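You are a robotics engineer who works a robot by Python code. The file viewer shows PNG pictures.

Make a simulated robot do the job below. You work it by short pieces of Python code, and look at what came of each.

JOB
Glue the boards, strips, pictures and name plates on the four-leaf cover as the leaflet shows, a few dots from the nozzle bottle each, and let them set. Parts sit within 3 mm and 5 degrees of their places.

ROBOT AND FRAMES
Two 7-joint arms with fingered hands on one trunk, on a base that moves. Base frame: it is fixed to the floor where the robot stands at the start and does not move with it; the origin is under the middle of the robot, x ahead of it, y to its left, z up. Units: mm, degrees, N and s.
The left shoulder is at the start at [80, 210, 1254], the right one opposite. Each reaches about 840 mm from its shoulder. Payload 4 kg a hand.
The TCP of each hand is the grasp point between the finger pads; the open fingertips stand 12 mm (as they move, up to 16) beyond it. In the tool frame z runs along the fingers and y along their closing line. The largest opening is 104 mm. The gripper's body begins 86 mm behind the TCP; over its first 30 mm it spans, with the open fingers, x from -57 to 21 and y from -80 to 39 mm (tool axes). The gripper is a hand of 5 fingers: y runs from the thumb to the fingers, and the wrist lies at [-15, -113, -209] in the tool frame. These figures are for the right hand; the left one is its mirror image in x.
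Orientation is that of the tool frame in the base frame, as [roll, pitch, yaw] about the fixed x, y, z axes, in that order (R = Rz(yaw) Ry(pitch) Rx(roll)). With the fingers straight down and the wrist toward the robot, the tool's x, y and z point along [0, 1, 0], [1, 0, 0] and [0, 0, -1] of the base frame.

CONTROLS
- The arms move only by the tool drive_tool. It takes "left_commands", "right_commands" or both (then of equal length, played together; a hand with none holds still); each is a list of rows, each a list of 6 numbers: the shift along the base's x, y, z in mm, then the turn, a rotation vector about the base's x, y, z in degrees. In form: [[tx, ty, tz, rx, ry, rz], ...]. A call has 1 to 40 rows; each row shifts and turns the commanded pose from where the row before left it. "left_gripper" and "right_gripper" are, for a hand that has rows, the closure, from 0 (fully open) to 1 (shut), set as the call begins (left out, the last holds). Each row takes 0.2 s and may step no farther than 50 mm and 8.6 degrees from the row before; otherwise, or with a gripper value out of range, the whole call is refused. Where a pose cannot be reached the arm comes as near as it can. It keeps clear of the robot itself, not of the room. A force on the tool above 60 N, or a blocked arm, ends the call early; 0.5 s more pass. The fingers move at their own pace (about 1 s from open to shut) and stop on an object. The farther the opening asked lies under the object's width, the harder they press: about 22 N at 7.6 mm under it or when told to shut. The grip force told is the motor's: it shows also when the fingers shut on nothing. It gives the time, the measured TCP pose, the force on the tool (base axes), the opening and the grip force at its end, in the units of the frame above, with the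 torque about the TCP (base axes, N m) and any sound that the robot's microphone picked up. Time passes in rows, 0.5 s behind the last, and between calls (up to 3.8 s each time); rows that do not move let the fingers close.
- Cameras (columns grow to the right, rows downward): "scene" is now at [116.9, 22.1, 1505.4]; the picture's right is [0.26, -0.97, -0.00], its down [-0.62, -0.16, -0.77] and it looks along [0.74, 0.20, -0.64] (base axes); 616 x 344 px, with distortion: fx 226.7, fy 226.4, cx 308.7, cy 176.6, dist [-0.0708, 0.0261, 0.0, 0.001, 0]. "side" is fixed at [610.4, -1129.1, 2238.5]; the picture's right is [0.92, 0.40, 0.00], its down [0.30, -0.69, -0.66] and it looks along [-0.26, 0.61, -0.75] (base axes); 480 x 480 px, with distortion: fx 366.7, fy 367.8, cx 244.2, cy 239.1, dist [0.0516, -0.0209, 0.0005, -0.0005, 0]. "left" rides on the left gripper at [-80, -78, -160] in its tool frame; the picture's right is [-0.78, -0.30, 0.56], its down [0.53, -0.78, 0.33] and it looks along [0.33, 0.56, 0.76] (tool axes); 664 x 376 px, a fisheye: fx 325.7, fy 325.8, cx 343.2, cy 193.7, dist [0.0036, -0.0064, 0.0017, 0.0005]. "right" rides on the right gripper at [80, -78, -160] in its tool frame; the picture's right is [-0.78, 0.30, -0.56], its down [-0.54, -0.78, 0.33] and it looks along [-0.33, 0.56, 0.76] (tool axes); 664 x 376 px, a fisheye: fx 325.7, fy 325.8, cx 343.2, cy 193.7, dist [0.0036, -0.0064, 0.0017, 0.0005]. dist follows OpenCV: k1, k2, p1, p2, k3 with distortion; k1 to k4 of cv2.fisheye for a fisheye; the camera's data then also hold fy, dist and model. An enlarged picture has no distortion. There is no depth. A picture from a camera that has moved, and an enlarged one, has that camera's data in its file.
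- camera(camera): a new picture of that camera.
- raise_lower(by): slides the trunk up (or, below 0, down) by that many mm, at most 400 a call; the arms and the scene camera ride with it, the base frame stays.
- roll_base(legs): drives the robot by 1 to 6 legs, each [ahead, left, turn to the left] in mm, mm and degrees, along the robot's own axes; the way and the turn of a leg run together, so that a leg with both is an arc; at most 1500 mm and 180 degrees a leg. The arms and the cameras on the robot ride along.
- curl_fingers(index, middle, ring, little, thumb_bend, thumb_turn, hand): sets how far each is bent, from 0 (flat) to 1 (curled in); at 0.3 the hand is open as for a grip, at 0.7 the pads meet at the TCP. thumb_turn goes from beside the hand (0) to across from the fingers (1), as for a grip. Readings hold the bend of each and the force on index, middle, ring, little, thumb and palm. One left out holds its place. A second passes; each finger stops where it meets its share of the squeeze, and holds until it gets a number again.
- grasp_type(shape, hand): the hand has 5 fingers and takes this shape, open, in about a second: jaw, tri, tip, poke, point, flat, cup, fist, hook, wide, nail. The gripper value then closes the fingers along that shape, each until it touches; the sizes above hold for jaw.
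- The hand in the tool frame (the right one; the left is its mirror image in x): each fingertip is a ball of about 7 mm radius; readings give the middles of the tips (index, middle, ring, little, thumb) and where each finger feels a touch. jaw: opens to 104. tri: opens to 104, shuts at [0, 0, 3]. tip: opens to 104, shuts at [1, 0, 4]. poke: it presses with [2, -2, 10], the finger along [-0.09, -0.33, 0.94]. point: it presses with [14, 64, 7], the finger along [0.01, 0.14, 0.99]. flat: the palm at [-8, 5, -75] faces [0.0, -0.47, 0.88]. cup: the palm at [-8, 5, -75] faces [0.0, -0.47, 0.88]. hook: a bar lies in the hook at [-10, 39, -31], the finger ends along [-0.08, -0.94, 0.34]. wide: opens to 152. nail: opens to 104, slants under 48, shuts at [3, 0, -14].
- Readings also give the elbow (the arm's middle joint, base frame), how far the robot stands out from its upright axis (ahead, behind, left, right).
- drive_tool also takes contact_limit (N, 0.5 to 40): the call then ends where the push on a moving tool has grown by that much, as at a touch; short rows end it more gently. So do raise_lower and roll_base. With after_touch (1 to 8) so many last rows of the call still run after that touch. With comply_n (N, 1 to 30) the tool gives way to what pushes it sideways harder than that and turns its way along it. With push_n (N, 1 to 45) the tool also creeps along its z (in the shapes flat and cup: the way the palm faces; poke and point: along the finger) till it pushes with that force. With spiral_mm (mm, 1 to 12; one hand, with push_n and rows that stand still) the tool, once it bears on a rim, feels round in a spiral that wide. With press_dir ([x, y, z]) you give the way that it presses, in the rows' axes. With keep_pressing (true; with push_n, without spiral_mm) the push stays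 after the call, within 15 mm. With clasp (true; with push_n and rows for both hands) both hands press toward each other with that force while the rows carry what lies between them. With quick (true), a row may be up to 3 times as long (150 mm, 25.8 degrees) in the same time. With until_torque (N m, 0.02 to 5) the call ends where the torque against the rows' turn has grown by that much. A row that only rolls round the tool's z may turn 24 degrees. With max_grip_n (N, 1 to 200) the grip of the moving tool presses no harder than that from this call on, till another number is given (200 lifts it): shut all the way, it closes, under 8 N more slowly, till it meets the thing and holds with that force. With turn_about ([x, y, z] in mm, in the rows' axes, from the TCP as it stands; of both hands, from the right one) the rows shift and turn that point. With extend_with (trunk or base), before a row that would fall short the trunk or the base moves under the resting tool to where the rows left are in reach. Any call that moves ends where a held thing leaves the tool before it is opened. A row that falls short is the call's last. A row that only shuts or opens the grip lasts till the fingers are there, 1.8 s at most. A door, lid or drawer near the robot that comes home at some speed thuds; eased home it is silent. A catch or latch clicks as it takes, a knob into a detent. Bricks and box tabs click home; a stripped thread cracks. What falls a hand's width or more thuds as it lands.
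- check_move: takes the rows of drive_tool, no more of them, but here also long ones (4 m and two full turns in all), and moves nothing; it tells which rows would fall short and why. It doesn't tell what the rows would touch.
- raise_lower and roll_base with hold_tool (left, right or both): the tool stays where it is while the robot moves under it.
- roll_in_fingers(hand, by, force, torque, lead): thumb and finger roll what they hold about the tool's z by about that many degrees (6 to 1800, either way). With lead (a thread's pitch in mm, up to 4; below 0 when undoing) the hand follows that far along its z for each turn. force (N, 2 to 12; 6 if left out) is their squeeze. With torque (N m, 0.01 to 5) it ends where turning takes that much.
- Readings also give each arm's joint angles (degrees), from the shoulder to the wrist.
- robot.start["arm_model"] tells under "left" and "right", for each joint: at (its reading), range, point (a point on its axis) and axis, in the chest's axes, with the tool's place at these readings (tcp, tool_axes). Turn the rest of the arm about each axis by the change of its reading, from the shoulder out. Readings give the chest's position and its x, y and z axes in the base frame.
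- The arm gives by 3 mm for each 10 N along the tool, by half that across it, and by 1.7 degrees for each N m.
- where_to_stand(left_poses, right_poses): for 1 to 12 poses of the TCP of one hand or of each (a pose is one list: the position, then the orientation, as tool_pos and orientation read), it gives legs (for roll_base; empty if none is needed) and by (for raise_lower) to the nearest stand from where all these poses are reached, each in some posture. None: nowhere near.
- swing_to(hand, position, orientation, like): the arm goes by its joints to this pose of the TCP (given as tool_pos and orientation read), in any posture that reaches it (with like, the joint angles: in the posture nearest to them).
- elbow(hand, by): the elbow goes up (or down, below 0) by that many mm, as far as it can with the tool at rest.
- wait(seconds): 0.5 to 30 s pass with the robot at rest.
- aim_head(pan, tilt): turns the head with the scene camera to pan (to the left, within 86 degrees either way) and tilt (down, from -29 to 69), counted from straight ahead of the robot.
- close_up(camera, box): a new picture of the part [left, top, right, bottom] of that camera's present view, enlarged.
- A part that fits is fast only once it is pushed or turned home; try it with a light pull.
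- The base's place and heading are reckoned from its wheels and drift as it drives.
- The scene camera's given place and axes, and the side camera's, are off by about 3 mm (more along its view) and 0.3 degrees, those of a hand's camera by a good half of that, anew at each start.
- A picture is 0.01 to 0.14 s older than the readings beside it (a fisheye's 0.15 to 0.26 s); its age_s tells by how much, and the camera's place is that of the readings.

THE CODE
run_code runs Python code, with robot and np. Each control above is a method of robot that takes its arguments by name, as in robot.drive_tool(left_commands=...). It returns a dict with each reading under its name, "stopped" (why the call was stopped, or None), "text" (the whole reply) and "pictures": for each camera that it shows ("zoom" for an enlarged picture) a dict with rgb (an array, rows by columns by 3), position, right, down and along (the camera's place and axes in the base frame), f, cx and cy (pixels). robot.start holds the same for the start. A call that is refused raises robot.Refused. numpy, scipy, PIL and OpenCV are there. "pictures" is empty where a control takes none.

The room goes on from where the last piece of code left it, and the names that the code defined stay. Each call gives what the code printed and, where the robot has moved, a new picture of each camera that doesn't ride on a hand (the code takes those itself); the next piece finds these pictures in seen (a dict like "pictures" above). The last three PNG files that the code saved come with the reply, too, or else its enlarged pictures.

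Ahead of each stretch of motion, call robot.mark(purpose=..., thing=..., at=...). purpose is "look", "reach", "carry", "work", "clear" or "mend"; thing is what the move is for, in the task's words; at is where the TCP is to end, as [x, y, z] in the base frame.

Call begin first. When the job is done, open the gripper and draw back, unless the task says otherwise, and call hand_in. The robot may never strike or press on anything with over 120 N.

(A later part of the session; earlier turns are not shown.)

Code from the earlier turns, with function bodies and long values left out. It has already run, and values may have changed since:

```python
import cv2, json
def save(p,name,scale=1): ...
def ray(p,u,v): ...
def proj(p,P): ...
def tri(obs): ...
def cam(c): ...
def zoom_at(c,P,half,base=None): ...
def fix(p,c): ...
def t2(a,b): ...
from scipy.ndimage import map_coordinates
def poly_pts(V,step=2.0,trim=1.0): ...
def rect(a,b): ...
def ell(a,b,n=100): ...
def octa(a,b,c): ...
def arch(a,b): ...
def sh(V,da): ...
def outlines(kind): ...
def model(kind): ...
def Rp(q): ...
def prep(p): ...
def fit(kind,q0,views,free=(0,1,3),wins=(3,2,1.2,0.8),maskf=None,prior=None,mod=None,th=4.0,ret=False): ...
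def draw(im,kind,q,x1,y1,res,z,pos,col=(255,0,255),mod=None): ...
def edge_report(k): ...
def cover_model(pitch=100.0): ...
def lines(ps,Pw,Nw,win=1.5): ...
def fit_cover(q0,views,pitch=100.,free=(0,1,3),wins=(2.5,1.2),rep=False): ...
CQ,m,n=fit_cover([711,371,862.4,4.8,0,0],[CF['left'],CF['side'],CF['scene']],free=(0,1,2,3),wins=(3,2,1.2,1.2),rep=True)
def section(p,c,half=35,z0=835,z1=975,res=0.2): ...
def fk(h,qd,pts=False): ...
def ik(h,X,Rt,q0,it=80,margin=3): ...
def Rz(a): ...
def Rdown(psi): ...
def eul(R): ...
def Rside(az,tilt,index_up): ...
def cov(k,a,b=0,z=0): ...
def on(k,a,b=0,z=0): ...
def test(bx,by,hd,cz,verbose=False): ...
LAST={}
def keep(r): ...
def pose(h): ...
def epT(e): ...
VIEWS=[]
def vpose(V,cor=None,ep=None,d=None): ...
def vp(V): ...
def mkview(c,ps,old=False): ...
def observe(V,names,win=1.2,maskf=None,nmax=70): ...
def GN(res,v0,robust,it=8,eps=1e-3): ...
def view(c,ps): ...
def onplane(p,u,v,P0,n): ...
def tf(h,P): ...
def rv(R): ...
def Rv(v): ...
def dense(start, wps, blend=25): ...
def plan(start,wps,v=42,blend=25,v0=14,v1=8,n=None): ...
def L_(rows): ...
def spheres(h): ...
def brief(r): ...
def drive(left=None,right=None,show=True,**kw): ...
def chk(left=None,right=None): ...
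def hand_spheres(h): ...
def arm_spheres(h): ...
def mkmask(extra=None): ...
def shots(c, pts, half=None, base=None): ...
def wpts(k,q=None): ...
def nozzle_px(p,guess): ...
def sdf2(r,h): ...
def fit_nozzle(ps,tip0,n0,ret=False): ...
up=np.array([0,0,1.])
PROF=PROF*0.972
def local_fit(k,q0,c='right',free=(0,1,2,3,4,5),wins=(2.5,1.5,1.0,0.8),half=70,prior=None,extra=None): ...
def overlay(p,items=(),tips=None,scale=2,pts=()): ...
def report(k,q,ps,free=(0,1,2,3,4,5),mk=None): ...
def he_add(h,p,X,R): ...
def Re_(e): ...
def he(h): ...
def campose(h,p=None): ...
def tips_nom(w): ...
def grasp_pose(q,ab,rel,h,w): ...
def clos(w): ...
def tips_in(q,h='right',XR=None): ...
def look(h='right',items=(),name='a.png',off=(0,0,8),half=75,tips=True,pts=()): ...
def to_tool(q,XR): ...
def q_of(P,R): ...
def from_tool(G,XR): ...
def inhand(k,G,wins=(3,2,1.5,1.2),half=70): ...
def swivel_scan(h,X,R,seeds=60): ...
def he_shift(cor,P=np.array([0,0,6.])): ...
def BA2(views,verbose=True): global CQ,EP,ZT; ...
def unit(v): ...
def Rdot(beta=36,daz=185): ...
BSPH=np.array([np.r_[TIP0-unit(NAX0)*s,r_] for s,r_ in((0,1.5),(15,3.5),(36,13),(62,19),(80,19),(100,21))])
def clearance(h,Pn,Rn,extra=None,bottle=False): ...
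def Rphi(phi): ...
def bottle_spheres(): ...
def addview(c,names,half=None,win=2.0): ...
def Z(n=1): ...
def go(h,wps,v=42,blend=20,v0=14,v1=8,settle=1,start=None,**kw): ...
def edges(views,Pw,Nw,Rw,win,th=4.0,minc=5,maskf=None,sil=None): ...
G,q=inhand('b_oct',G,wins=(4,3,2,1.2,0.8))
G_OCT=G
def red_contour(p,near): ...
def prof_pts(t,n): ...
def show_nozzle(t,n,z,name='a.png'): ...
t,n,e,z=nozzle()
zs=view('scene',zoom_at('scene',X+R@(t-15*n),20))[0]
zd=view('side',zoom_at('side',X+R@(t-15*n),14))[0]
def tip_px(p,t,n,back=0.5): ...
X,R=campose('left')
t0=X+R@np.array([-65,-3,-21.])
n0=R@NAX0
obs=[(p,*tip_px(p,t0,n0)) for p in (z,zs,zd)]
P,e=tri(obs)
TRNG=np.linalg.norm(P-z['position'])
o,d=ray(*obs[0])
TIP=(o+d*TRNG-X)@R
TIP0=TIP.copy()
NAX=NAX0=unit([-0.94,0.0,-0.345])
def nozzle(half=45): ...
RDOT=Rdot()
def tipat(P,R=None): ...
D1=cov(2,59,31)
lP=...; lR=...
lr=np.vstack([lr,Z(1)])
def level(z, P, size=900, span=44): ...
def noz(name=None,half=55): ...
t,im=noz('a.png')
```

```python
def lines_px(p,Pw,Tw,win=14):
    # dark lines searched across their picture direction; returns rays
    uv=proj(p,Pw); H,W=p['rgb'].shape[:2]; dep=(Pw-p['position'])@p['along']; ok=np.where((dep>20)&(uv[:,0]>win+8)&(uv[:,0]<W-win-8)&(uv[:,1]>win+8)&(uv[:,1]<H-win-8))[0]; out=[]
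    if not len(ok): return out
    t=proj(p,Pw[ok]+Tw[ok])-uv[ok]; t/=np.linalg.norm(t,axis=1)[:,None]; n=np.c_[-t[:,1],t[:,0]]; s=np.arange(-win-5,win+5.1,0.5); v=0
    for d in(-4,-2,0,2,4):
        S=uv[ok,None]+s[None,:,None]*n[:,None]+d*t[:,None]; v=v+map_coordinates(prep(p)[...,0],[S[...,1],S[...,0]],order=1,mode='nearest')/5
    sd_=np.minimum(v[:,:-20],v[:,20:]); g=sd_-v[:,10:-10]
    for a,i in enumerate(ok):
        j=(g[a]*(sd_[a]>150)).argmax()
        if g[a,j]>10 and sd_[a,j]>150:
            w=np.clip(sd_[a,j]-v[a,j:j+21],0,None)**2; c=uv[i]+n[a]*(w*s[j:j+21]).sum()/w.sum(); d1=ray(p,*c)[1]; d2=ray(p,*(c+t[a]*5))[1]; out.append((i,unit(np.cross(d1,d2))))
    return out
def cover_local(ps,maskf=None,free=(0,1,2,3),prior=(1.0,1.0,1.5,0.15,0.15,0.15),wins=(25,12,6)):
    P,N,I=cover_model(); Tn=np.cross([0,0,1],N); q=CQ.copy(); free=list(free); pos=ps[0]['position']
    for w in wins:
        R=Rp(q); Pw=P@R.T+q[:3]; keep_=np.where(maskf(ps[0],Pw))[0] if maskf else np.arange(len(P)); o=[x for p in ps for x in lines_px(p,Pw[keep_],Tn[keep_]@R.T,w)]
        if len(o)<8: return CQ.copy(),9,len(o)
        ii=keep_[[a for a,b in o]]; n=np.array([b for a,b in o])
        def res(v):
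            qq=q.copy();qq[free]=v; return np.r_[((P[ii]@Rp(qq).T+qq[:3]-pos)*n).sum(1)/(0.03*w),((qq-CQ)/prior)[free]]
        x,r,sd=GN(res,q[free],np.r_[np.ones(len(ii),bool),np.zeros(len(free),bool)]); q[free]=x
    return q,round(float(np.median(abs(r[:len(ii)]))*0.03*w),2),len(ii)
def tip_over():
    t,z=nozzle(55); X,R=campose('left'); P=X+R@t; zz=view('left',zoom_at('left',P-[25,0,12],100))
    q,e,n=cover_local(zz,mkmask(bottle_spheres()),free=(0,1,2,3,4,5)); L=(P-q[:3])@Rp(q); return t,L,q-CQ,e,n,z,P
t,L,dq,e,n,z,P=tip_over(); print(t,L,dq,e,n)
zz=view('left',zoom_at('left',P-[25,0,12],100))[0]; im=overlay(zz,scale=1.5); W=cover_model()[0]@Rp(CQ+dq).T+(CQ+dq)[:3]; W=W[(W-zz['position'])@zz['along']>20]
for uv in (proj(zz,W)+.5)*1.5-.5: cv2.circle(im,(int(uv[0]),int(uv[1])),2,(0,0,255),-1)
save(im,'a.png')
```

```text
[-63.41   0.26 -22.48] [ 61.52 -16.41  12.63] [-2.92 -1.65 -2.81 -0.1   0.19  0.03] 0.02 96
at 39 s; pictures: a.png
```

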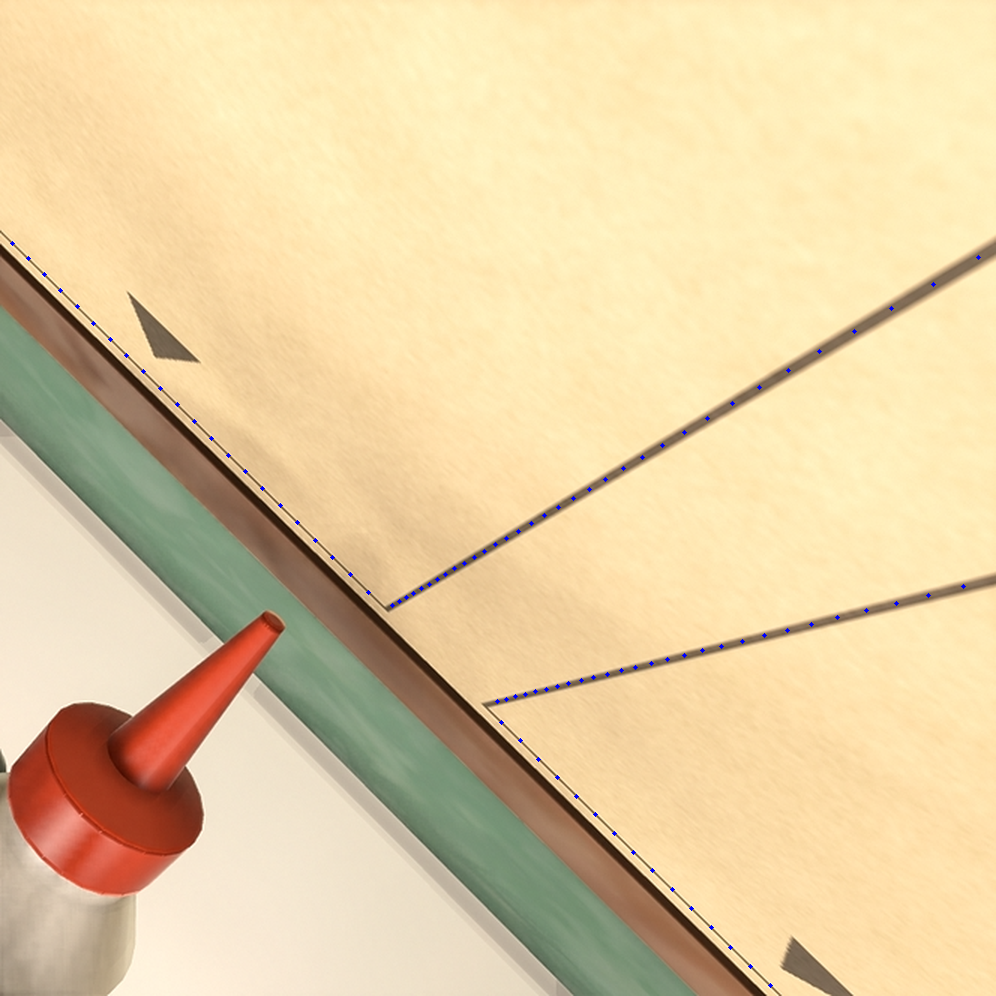

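```python
LOFF=np.zeros((4,4))
def cover_model(pitch=100.0):
    P=[];N=[];I=[]
    for k in range(4):
        p,n=poly_pts(rect(140,84),3.0,3); a=np.round(np.degrees(np.arctan2(n[:,1],n[:,0]))/90).astype(int)%4; P.append(p+n*LOFF[k,a][:,None]+[0,(1.5-k)*pitch]);N.append(n);I+=[k]*len(p)
    P=np.vstack(P);N=np.vstack(N); return np.c_[P,np.zeros(len(P))],np.c_[N,np.zeros(len(N))],np.array(I)
acc={}
for V in VIEWS:
    if 'cover' not in V['obs'] or V['c']=='side': continue
    ps=vp(V); q,e,n=fit_cover(CQ,[ps],free=(0,1,2,3),wins=(1.5,1.2)); P,N,I=cover_model(); R=Rp(q); o=lines(ps,P@R.T+q[:3],N@R.T,1.2); a=np.round(np.degrees(np.arctan2(N[:,1],N[:,0]))/90).astype(int)%4
    M=np.full((4,4),np.nan)
    for k in range(4):
        for j in range(4):
            v=[s for i,s in o if I[i]==k and a[i]==j]
            if len(v)>8: M[k,j]=np.median(v); acc.setdefault((k,j),[]).append(M[k,j])
    print(V['c'],q-CQ,M[:,[1,3]].ravel(),M[:,[0,2]].ravel())
for (k,j),v in acc.items(): LOFF[k,j]=np.median(v)
print(LOFF)
t,L,dq,e,n,z,P=tip_over(); print(t,L,dq,e,n)
zs=view('side',zoom_at('side',P,12))[0]; X,R=campose('left'); print(tri([(p,*tip_px(p,P,R@NAX)) for p in (z,zs)]),P); save(overlay(zs,pts=[P,np.r_[P[:2],CQ[2]]]),'a.png')
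```

```text
scene [ 0.67  0.24 -0.61  0.03  0.    0.  ] [  nan -0.59 -0.09 -0.23 -0.27 -0.12 -0.37 -0.  ] [-0.05   nan -0.04 -0.05 -0.12 -0.07 -0.1  -0.08]
left [ 0.03  0.03 -0.01 -0.04  0.    0.  ] [  nan   nan   nan -0.29 -0.23 -0.15 -0.33 -0.04] [  nan   nan -0.02 -0.07  0.07  0.11 -0.17 -0.01]
scene [ 0.05  0.05 -0.1  -0.03  0.    0.  ] [ 0.09 -0.41 -0.24 -0.14 -0.36 -0.04 -0.4  -0.02] [-0.07 -0.07 -0.09 -0.07 -0.14 -0.08 -0.14 -0.08]
right [-0.    0.03 -0.06  0.01  0.    0.  ] [ 0.07 -0.4  -0.14 -0.18 -0.32 -0.06 -0.42 -0.03] [-0.05 -0.07 -0.05 -0.04 -0.05 -0.05 -0.04 -0.05]
left [ 0.04 -0.   -0.24  0.01  0.    0.  ] [ 0.03 -0.36 -0.2  -0.2  -0.31 -0.06 -0.43   nan] [-0.08 -0.05 -0.11 -0.07 -0.   -0.05 -0.06   nan]
left [ 0.92  0.57 -0.68 -0.14  0.    0.  ] [  nan   nan   nan   nan   nan -0.43 -0.18 -0.  ] [  nan   nan   nan   nan  0.18   nan -0.16 -0.03]
scene [-0.   -0.   -0.03  0.02  0.    0.  ] [-0.   -0.43 -0.11 -0.29 -0.21 -0.1  -0.39  0.05] [-0.08 -0.04 -0.14 -0.2  -0.11 -0.23  0.04  0.06]
left [-0.02  0.02  0.02 -0.    0.    0.  ] [-0.06 -0.29 -0.19 -0.18 -0.33 -0.13 -0.36 -0.05] [-0.04   nan -0.06 -0.04  0.03 -0.01  0.03  0.03]
[[-0.06  0.03 -0.06 -0.41]
 [-0.06 -0.17 -0.07 -0.2 ]
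 [-0.03 -0.31 -0.05 -0.11]
 [-0.08 -0.38 -0.03 -0.02]]
[-63.41   0.26 -22.48] [ 58.08 -16.9   13.67] [ 0.52 -0.83 -4.04 -0.17  0.02  0.01] 0.01 96
Traceback (most recent call last):
  File "code52", line 21, in <module>
    zs=view('side',zoom_at('side',P,12))[0]; X,R=campose('left'); print(tri([(p,*tip_px(p,P,R@NAX)) for p in (z,zs)]),P); save(overlay(zs,pts=[P,np.r_[P[:2],CQ[2]]]),'a.png')
                                                                                 ~~~~~~^^^^^^^^^^^
  File "code49", line 6, in tip_px
    sel=(abs(P@e)<7*pxmm)&(P@d<8*pxmm)&(P@d>-18*pxmm); l=np.bincount(lab[yy[sel],xx[sel]]).argmax(); sel&=lab[yy,xx]==l; P=P[sel]; s=P@d
                                                         ~~~~~~~~~~~~~~~~~~~~~~~~~~~~~~~~~~~~~~~~^^
ValueError: attempt to get argmax of an empty sequence
at 39 s; pictures: 477_zoom.png, 480_zoom.png, 482_zoom.png
```

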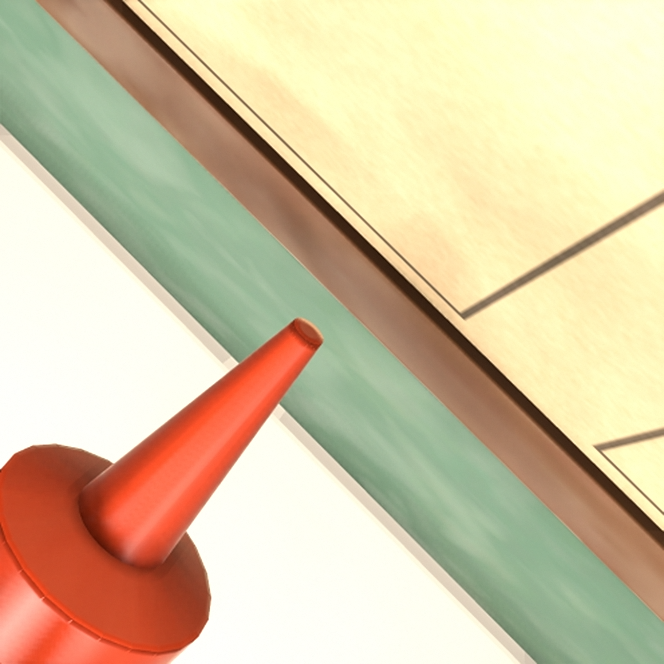

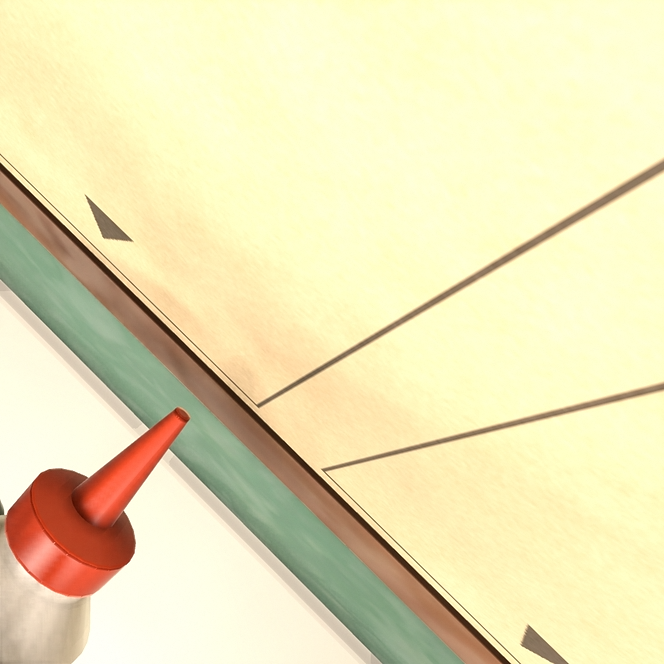

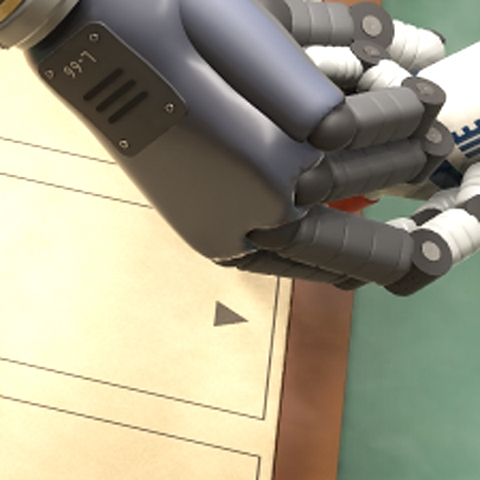

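```python
print(campose('left')[0],pose('left')[0],tipat(D1+[0,0,12]))
r=drive(left=np.array([[0,-0.7,-4,0,0,0],[0,-0.7,-4,0,0,0],[0,-0.5,-2.5,0,0,0],[0,0,0,0,0,0],[0,0,0,0,0,0]],float),contact_limit=1.0)
t,L,dq,e,n,z,P=tip_over(); print(t,L,dq,e,n); save(level(z,P),'a.png')
```

```text
[802.9  356.37 925.57] [802.6 356.1 927.4] [803.64 355.8  928.6 ]
t=40.0 stop=None
 l [804.8, 353.4, 916.8] [-119.7, -68.2, -25.5] F[0.3, -0.2, -0.6] w=32.6 gf=3.5 ff=[1.6, 2.0, 0.1, 0.0, 3.4, 0.0] q=[-18, 15, -17, 80, -24, -28, -68]
 r [898.2, -165.7, 899.7] [179.3, -0.2, 5.2] F[-0.4, 0.5, -0.2] w=81.4 gf=4.4 ff=[1.9, 2.3, 0.0, 0.0, 4.3, 0.1] q=[42, 50, -35, 55, -12, -97, 87]
 left_mean force: [-0.16, -0.3, -0.66] | left_touch: [[-8.1, 15.9, 2.3], [7.8, 15.7, 4.1], -, -, [0.3, -21.8, 4.4]] | right_mean force: [0.14, 0.11, -0.23] | right_touch: [[8.9, 42.0, 4.1], [-8.2, 40.0, 4.0], -, -, [-0.2, -42.7, 2.7]] | left joints allow a turn about the tool's z of: [140.0, -10.0]
[-62.32   0.38 -22.69] [ 56.49 -19.29   0.62] [ 3.03 -1.71 -0.13 -0.13 -0.17 -0.22] 0.03 75
at 40 s; pictures: scene, side, a.png
```

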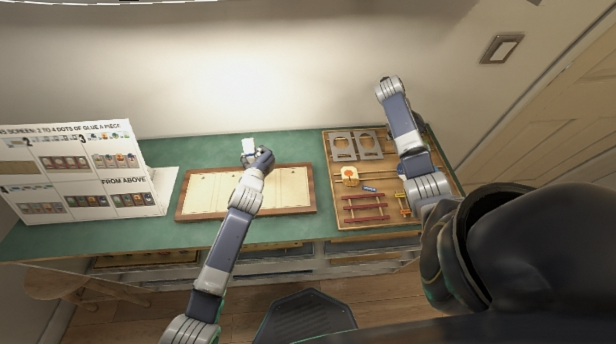

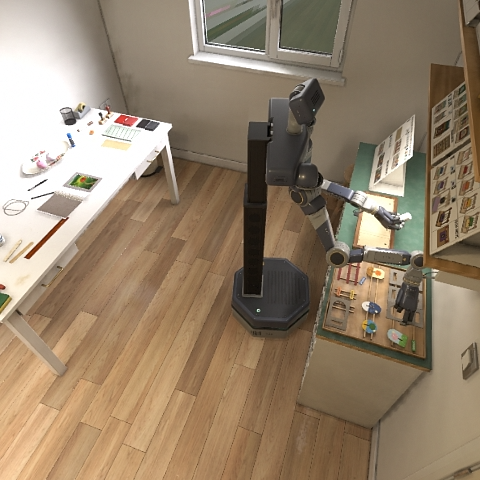

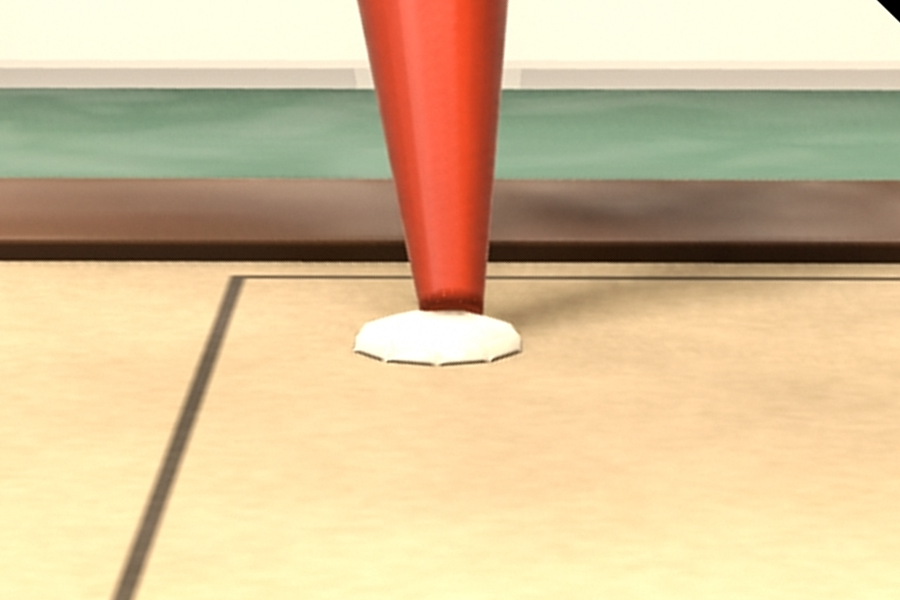

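```python
T_DOT1=LAST['clock']
def bvec(a,b,z=0): return Rz(CQ[3])@np.array([a,b,z],float)
X0,R0=campose('left'); print(X0,pose('left')[0])
r=go('left',[(X0+bvec(0,0,14),None),(X0+bvec(1,-62,14),None),(X0+bvec(1,-62,6),None)],start=(X0,R0),blend=6,v=35,v1=4)
t,L,dq,e,n,z,P=tip_over(); print(t,L,dq,e,n,campose('left')[0]); save(level(z,P),'a.png')
def coverview(c='scene',a0=-80,a1=80,b0=-205,b1=205,res=0.3,z=0,ps=None,mag=5.5):
    A,B=np.meshgrid(np.arange(a1,a0,-res),np.arange(b1,b0,-res),indexing='ij'); W=np.stack([A,B,np.full(A.shape,z)],-1).reshape(-1,3)@Rz(CQ[3]).T+CQ[:3]
    ps=ps or view(c,shots(c,W.reshape(A.shape+(3,))[::40,::40].reshape(-1,3)))
    acc=np.zeros(A.shape+(3,),np.float32); w=np.zeros(A.shape,np.float32)
    for p in ps:
        uv=proj(p,W).astype(np.float32); H,Wd=p['rgb'].shape[:2]; u=uv[:,0].reshape(A.shape); v=uv[:,1].reshape(A.shape)
        ww=np.clip(np.minimum(np.minimum(u,Wd-1-u),np.minimum(v,H-1-v)),0,40)**2; acc+=cv2.remap(p['rgb'],u,v,cv2.INTER_CUBIC)*ww[...,None]; w+=ww
    return (acc/np.maximum(w,1e-6)[...,None]).clip(0,255).astype(np.uint8)
zd_=view('left',zoom_at('left',D1,45))[0]; save(level(zd_,D1),'b.png'); save(coverview('scene',20,80,-100,10,0.12),'c.png')
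```

```text
[803.82 353.49 915.63] [804.8 353.4 916.8]
t=41.4 stop=None
 l [810.3, 292.1, 921.8] [-119.9, -68.3, -25.3] F[0.3, -0.5, -1.3] w=32.6 gf=4.4 ff=[1.5, 2.2, 0.0, 0.0, 3.5, 0.1] q=[-28, 20, -17, 76, -37, -34, -53]
 r [898.2, -165.6, 899.7] [179.3, -0.2, 5.2] F[-0.6, -0.2, -0.2] w=82.0 gf=4.9 ff=[1.8, 2.3, 0.0, 0.1, 4.1, 0.1] q=[42, 50, -35, 55, -12, -98, 87]
 left_touch: [[-7.9, 16.2, 2.6], [7.7, 15.3, 5.2], -, -, [0.3, -20.9, 3.8]] | right_touch: [[7.6, 41.2, 4.2], [-8.1, 41.0, 4.3], -, -, [-0.6, -43.2, 2.4]] | left joints allow a turn about the tool's z of: [110.0, -10.0]
[-63.33   0.34 -22.54] [ 59.96 -81.64   9.49] [ 0.39 -1.96 -3.36 -0.01  0.    0.16] 0.01 93 [809.98 291.13 921.75]
at 41 s; pictures: scene, side, a.png, b.png, c.png
```

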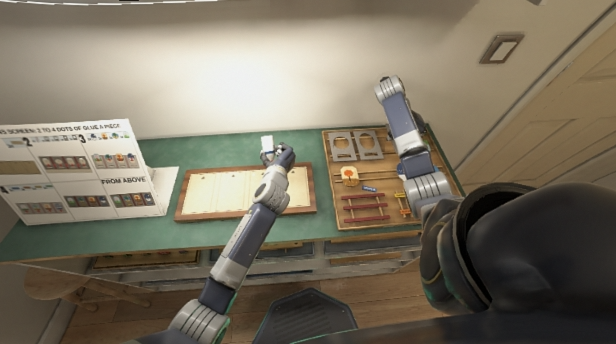

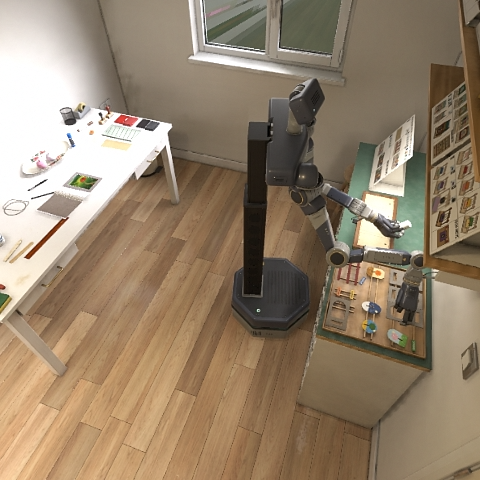

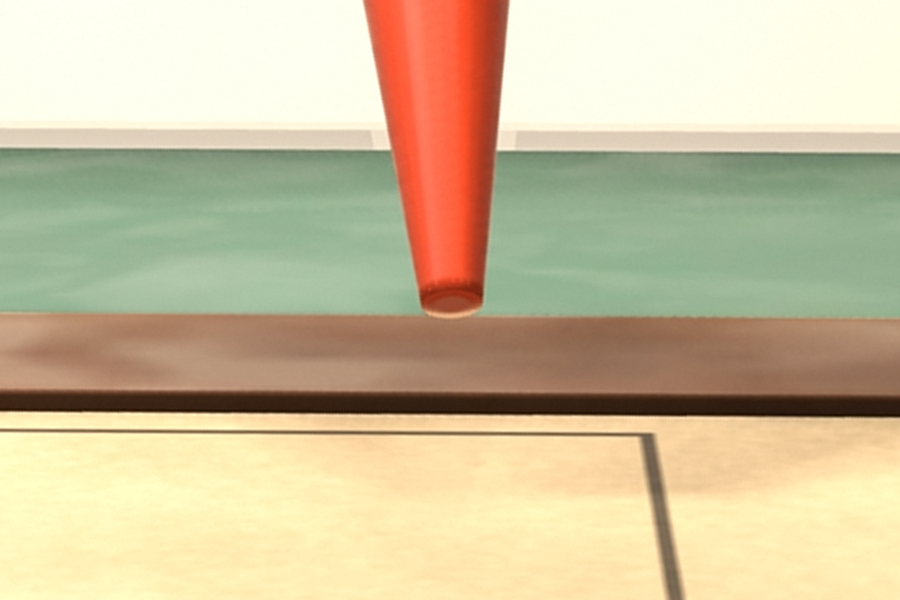

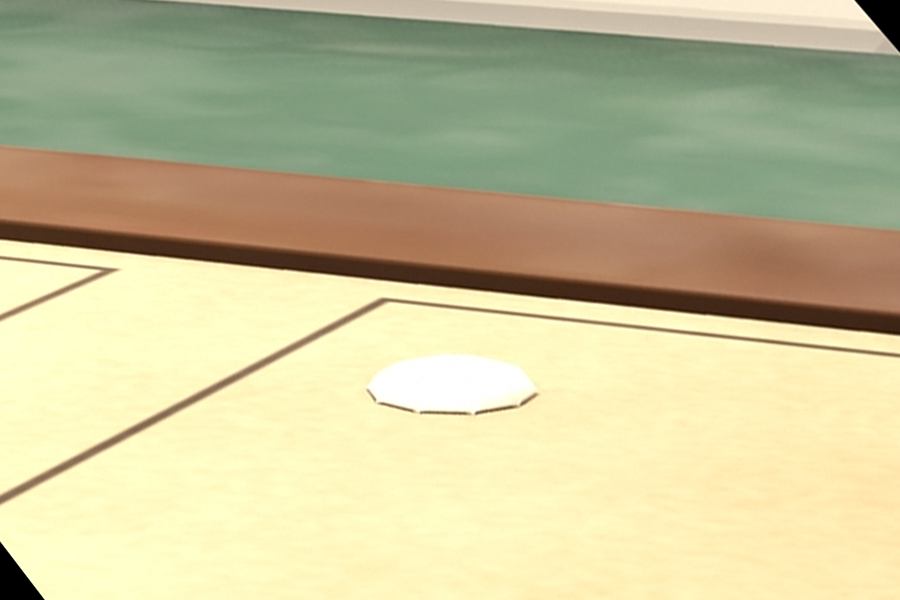

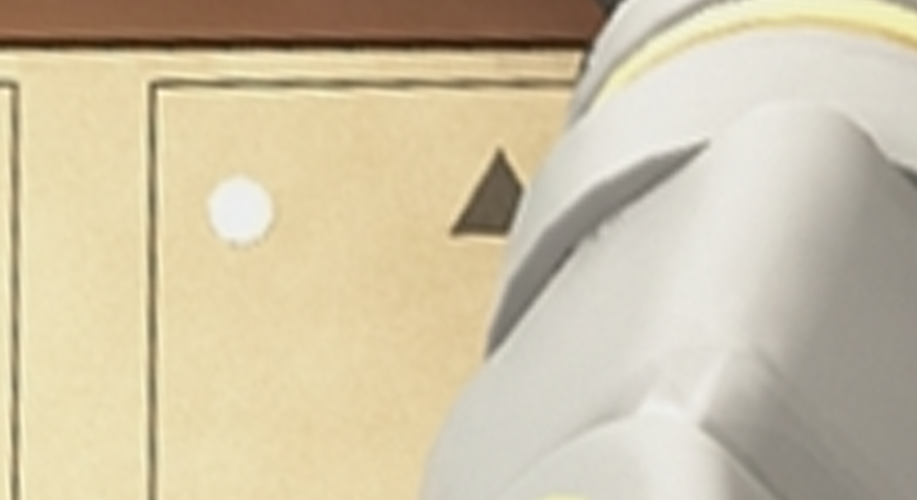

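```python
X0,R0=campose('left')
r=drive(left=np.array([np.r_[bvec(1,0.5,-3.5),0,0,0],np.r_[bvec(0.5,0,-3),0,0,0],np.zeros(6),np.zeros(6)]),show=False); print(r['clock'],r['stopped'],r['left_wrist_force'])
t,z=nozzle(55); X0,R0=campose('left'); print(X0); save(level(z,X0+R0@TIP),'a.png')
r=go('left',[(X0+bvec(0,0,14),None),(X0+bvec(-120,31,14),None),(X0+bvec(-120,31,7),None)],start=(X0,R0),blend=6,v=42,v1=4)
t,L,dq,e,n,z,P=tip_over(); print(t,L,dq,e,n,campose('left')[0]); save(level(z,P),'b.png'); save(coverview('scene',-80,80,-100,10,0.2),'c.png')
```

```text
42.4 None [-0.8, 0.2, -0.7]
[811.51 292.95 915.14]
t=44.3 stop=None
 l [690.6, 314.5, 923.3] [-119.8, -68.3, -25.5] F[-0.5, -0.1, -0.7] w=32.6 gf=3.5 ff=[1.5, 2.2, 0.1, 0.0, 3.5, 0.0] q=[-25, -4, -18, 100, -41, -35, -56]
 r [898.2, -165.7, 899.8] [179.3, -0.3, 5.3] F[-0.4, 0.4, 0.2] w=82.0 gf=5.1 ff=[1.9, 2.3, 0.0, 0.1, 4.2, 0.0] q=[41, 50, -35, 55, -12, -97, 87]
 left_touch: [[-8.1, 15.7, 2.4], [7.6, 16.2, 4.6], -, -, [0.4, -20.6, 3.9]] | right_touch: [[8.0, 40.7, 3.4], [-8.0, 40.1, 4.5], -, -, [-0.1, -42.3, 3.6]] | left joints allow a turn about the tool's z of: [170.0, -10.0]
[-62.81   0.83 -22.89] [-64.84 -51.08   7.78] [ 5.37 -0.04 -0.86  0.1  -0.02  0.17] 0.03 158 [688.09 313.94 922.18]
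at 44 s; pictures: scene, side, a.png, b.png, c.png
```

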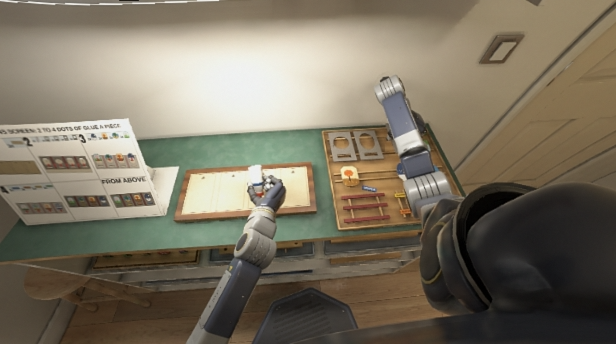

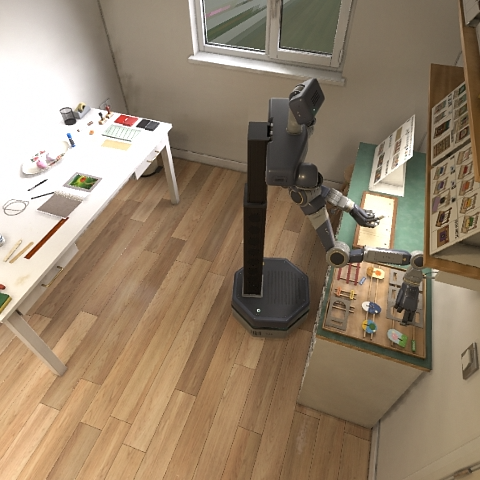

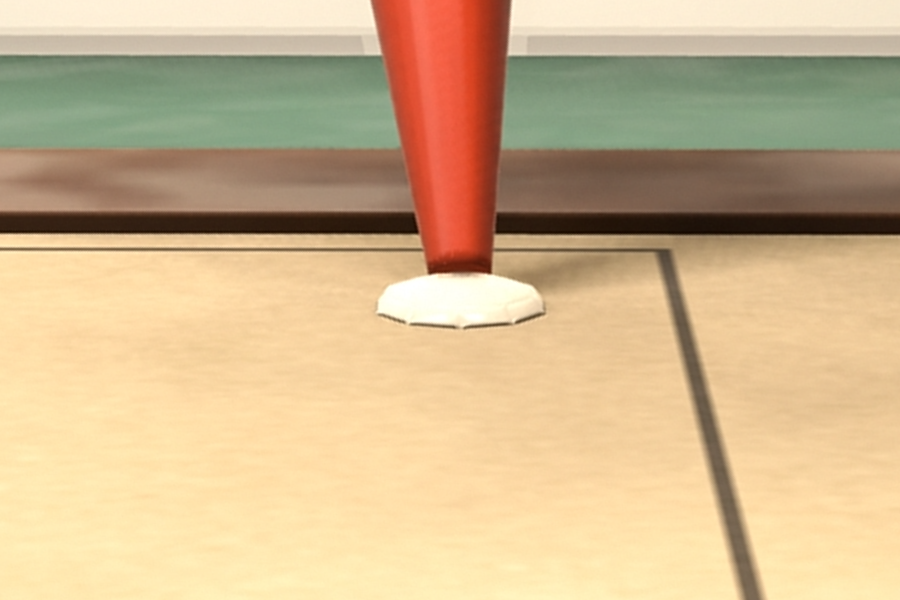

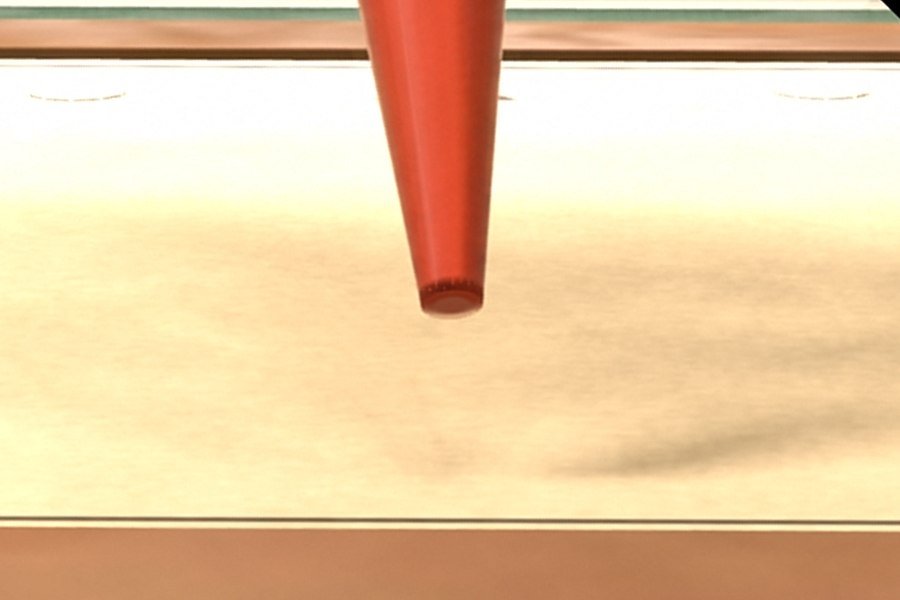

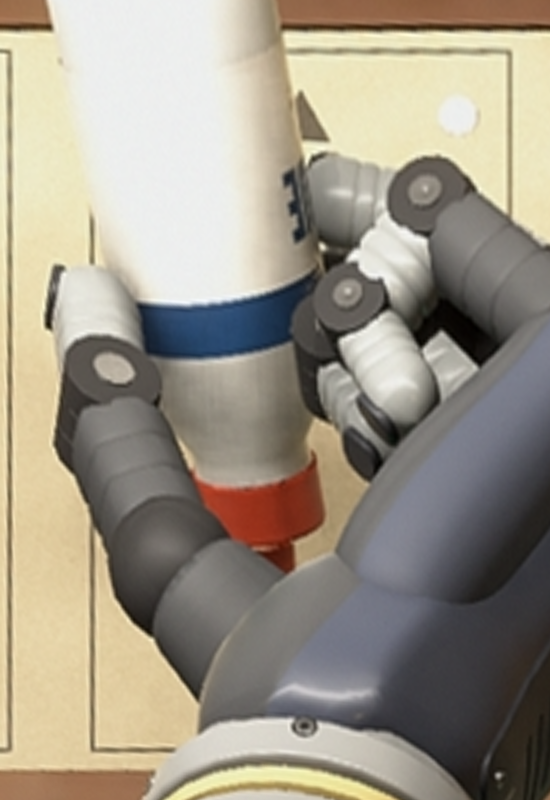

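```python
r=drive(left=np.array([np.r_[bvec(0.5,0.5,-4),0,0,0],np.zeros(6)]),show=False); print(r['clock'],r['left_tool_pos'],campose('left')[0])
t,z=nozzle(55); X0,R0=campose('left'); print(t); save(level(z,X0+R0@TIP),'a.png')
```

```text
44.7 [690.6, 315.2, 918.3] [689.38 314.65 917.87]
[-62.81   0.85 -22.9 ]
at 45 s; pictures: scene, side, a.png
```

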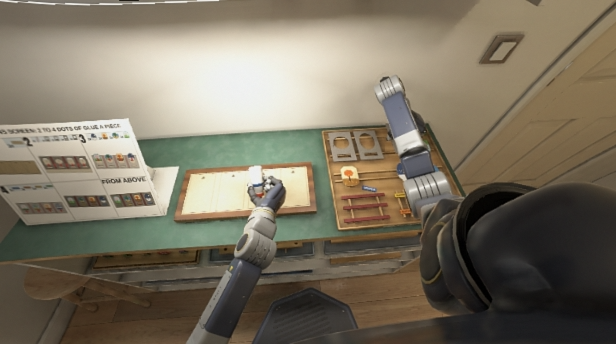

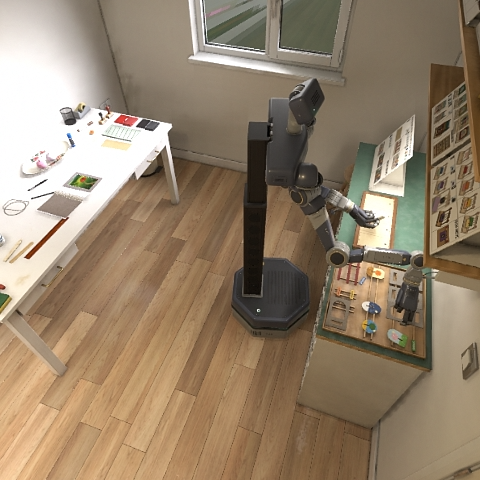

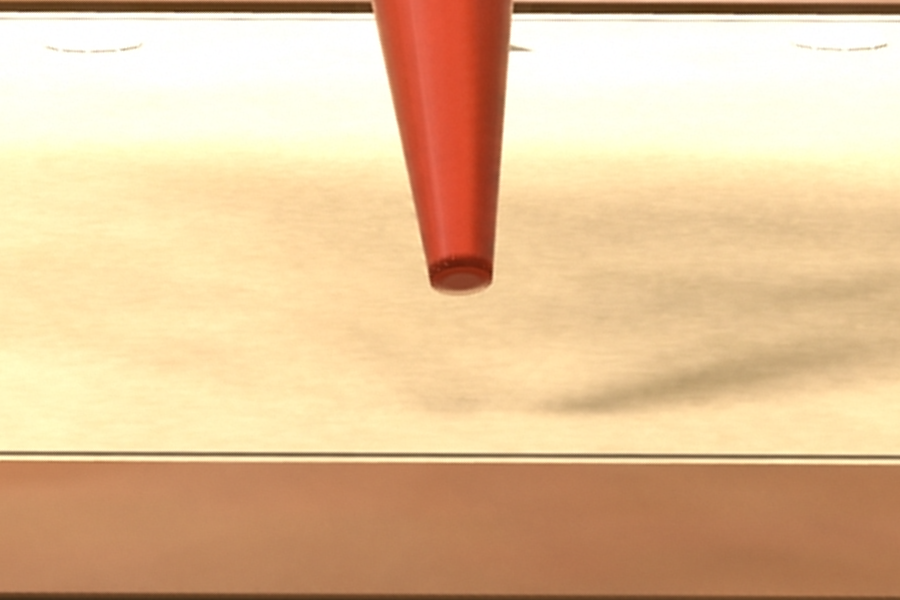

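```python
r=drive(left=Z(2),show=False); print(r['clock'],r['left_tool_pos'],campose('left')[0])
t,L,dq,e,n,z,P=tip_over(); print(t,L,dq,e,n); X0,R0=campose('left'); save(level(z,X0+R0@TIP),'a.png')
```

```text
45.2 [690.5, 315.2, 918.6] [689.27 314.6  918.18]
[-62.81   0.85 -22.9 ] [-64.87 -49.72   3.39] [ 6.95 -0.94 -0.41 -0.03 -0.2   0.1 ] 0.04 155
at 45 s; pictures: scene, side, a.png
```

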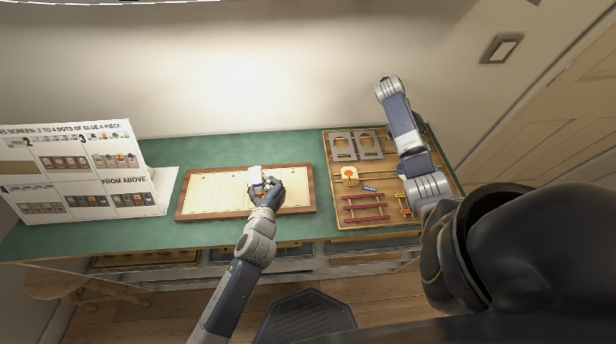

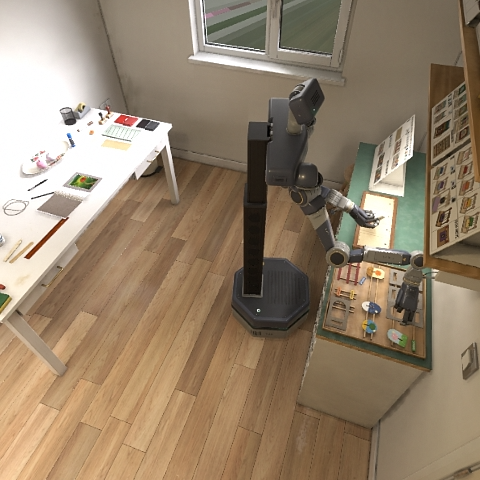

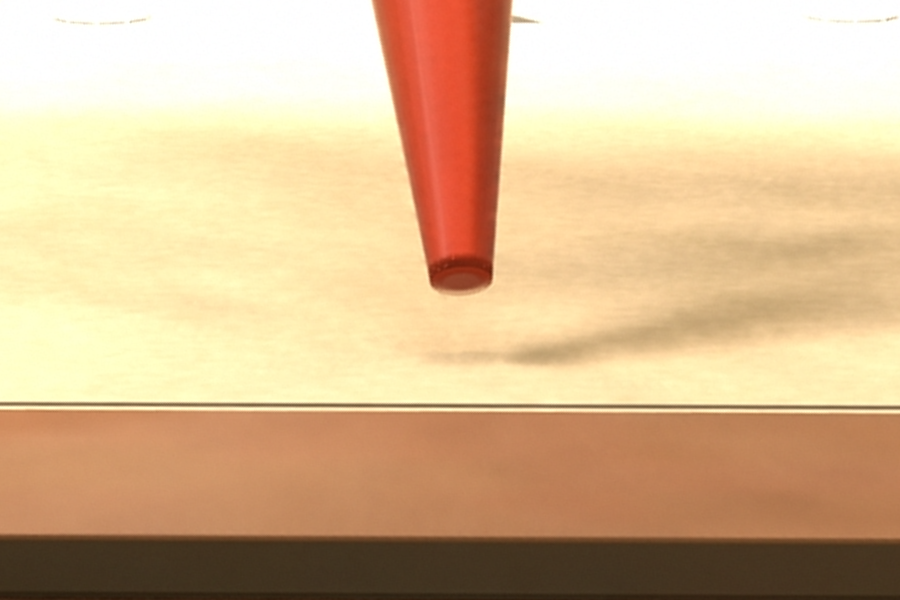

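```python
r=drive(left=np.vstack([np.r_[0,0,-2.0,0,0,0],Z(3)]),show=False); print(r['clock'],r['left_tool_pos'],campose('left')[0],r['left_mean force'])
t,z=nozzle(55); X0,R0=campose('left'); print(t,(X0+R0@np.array([-62.8,0.85,-22.9])-CQ[:3])@Rz(CQ[3])); save(level(z,X0+R0@TIP),'a.png')
```

```text
46.4 [690.1, 313.9, 917.3] [689.8  313.82 917.13] [-0.03, -0.24, -0.98]
[-62.75   0.83 -22.9 ] [-57.69 -52.     1.69]
at 46 s; pictures: scene, side, a.png
```

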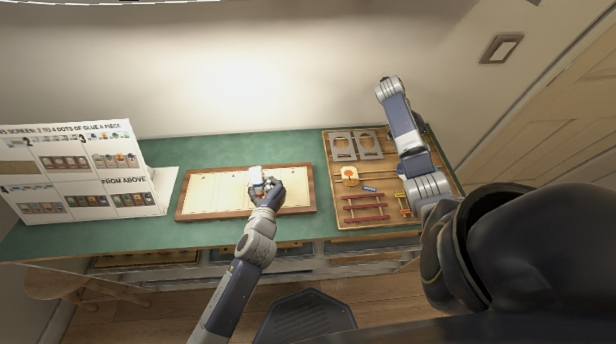

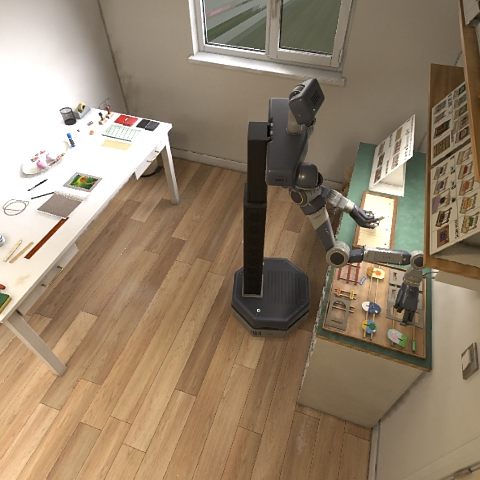

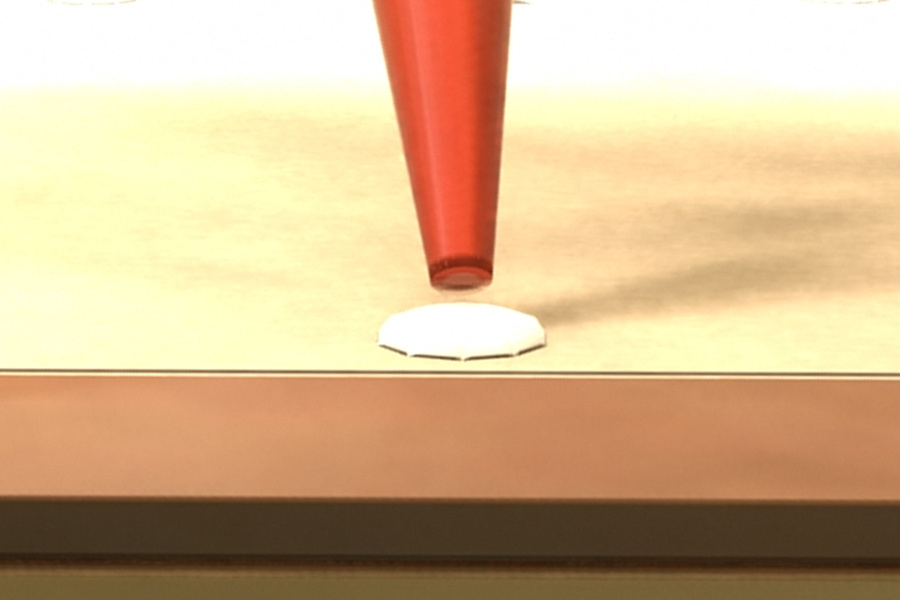

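```python
TIP=np.array([-62.8,0.85,-22.9])
def tool_for(q,G): R=Rp(q)@G[1].T; return q[:3]-R@G[0],R
def target(k,a=0,b=0,z=4,yaw=0): return np.r_[cov(k,a,b,z),CQ[3]+yaw,0,0]
def part_spheres(k,G): P=model(k)[0][::8]; return np.c_[(P-[0,0,2])@G[1].T+G[0],np.full(len(P),2.)]
def both(lw,rw,lkw={},rkw={},rdelay=0,ldelay=0,settle=3,lex=None,rex=None,run=True,**kw):
    lr=rr=None
    if lw:
        lr,lP,lR=plan(campose('left'),lw,**lkw); lr=np.vstack([Z(ldelay),lr,Z(settle)]); print('L',len(lr),clearance('left',lP[2:],lR[2:],lex))
    if rw:
        rr,rP,rR=plan(campose('right'),rw,**rkw); rr=np.vstack([Z(rdelay),rr,Z(settle)]); print('R',len(rr),clearance('right',rP[2:],rR[2:],rex))
    c=chk(lr,rr); print(c.split('\nleft finger')[0].split('\nright finger')[0])
    if run and c.startswith('every'): return drive(lr,rr,**kw)
XT,RT=tool_for(target(2),G_OCT); XL,RL=campose('left'); XR_,RR_=campose('right')
robot.mark(purpose='carry',thing='board with the eight-sided window',at=[float(a) for a in XT+[0,0,7]])
r=both([(XL+[0,0,30],RL),([600,590,990],Rphi(-85))],[(XR_+[-25,0,35],Rdown(-75)),([770,60,950],Rdown(5)),(XT+[0,-25,45],RT),(XT+[0,0,16],RT)],lkw=dict(blend=14),rkw=dict(blend=30),lex=BSPH,rex=part_spheres('b_oct',G_OCT))
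def held_spheres(k,G):
    X,R=campose('right'); V=np.array(outlines(k)[0][0]); lo,hi=V.min(0),V.max(0); P=np.array([[a,b,-2] for a in np.arange(lo[0]+2,hi[0],5) for b in np.arange(lo[1]+2,hi[1],5)])
    return np.c_[(P@G[1].T+G[0])@R.T+X,np.full(len(P),5.5)]
def cover_rel(extra=None,half=90,near=None):
    X,R=campose('right'); W=wpts('cover'); W=W[np.linalg.norm(W[:,:2]-X[:2],axis=1)<190]; ps=view('right',shots('right',W[::3],half)); 
    return cover_local(ps,mkmask(extra),free=(0,1,2,3,4,5),prior=(2,2,2,0.3,0.15,0.15),wins=(14,8,5)),ps
if r:
    G,q=inhand('b_oct',G_OCT); (qc,e,n),ps=cover_rel(held_spheres('b_oct',G)); print('cover',qc-CQ,e,n)
    print('board on cover',(q[:3]-qc[:3])@Rp(qc),rv(Rp(qc).T@Rp(q))); save(cam('right'),'a.png',1.6); save(coverview('scene'),'b.png')
```

```text
L 17 {'cover': (28, 0, 19)}
R 30 {'cover': (6, 25, 1)}
every row is in reach
t=53.2 stop=None
 l [598.4, 589.9, 990.3] [148.0, -13.1, 84.1] F[0.0, 0.6, -0.8] w=32.6 gf=4.2 ff=[1.6, 1.7, 0.1, 0.0, 3.7, 0.1] q=[7, 5, 28, 113, 53, -73, -65]
 r [711.2, 318.9, 884.2] [179.0, 0.5, -174.0] F[-0.7, -0.5, 0.0] w=80.2 gf=5.2 ff=[2.1, 2.6, 0.1, 0.0, 4.4, 0.0] q=[26, 44, -62, 77, 63, -70, -44]
 left_mean force: [0.15, -0.07, -0.83] | left_touch: [[-7.7, 16.6, 2.8], [8.1, 15.9, 4.4], -, -, [-0.2, -21.1, 4.5]] | right_mean force: [0.34, 0.39, -0.27] | right_touch: [[9.0, 41.1, 4.9], [-7.9, 40.2, 3.3], -, -, [-0.2, -42.9, 3.3]] | left joints allow a turn about the tool's z of: [230.0, -320.0] | right joints allow a turn about the tool's z of: [220.0, -120.0]
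b_oct in hand [707.62 315.26 881.95   5.21  -0.49   0.97] 0.06 205 shift [0.14 0.22 0.68] turn [-0.65 -0.67 -0.67]
cover [-0.36 -2.23  0.79  0.02  0.04  0.02] 0.01 505
board on cover [ -0.41 -48.97  20.12] [ 0.95 -0.52  0.52]
at 53 s; pictures: scene, side, a.png, b.png
```

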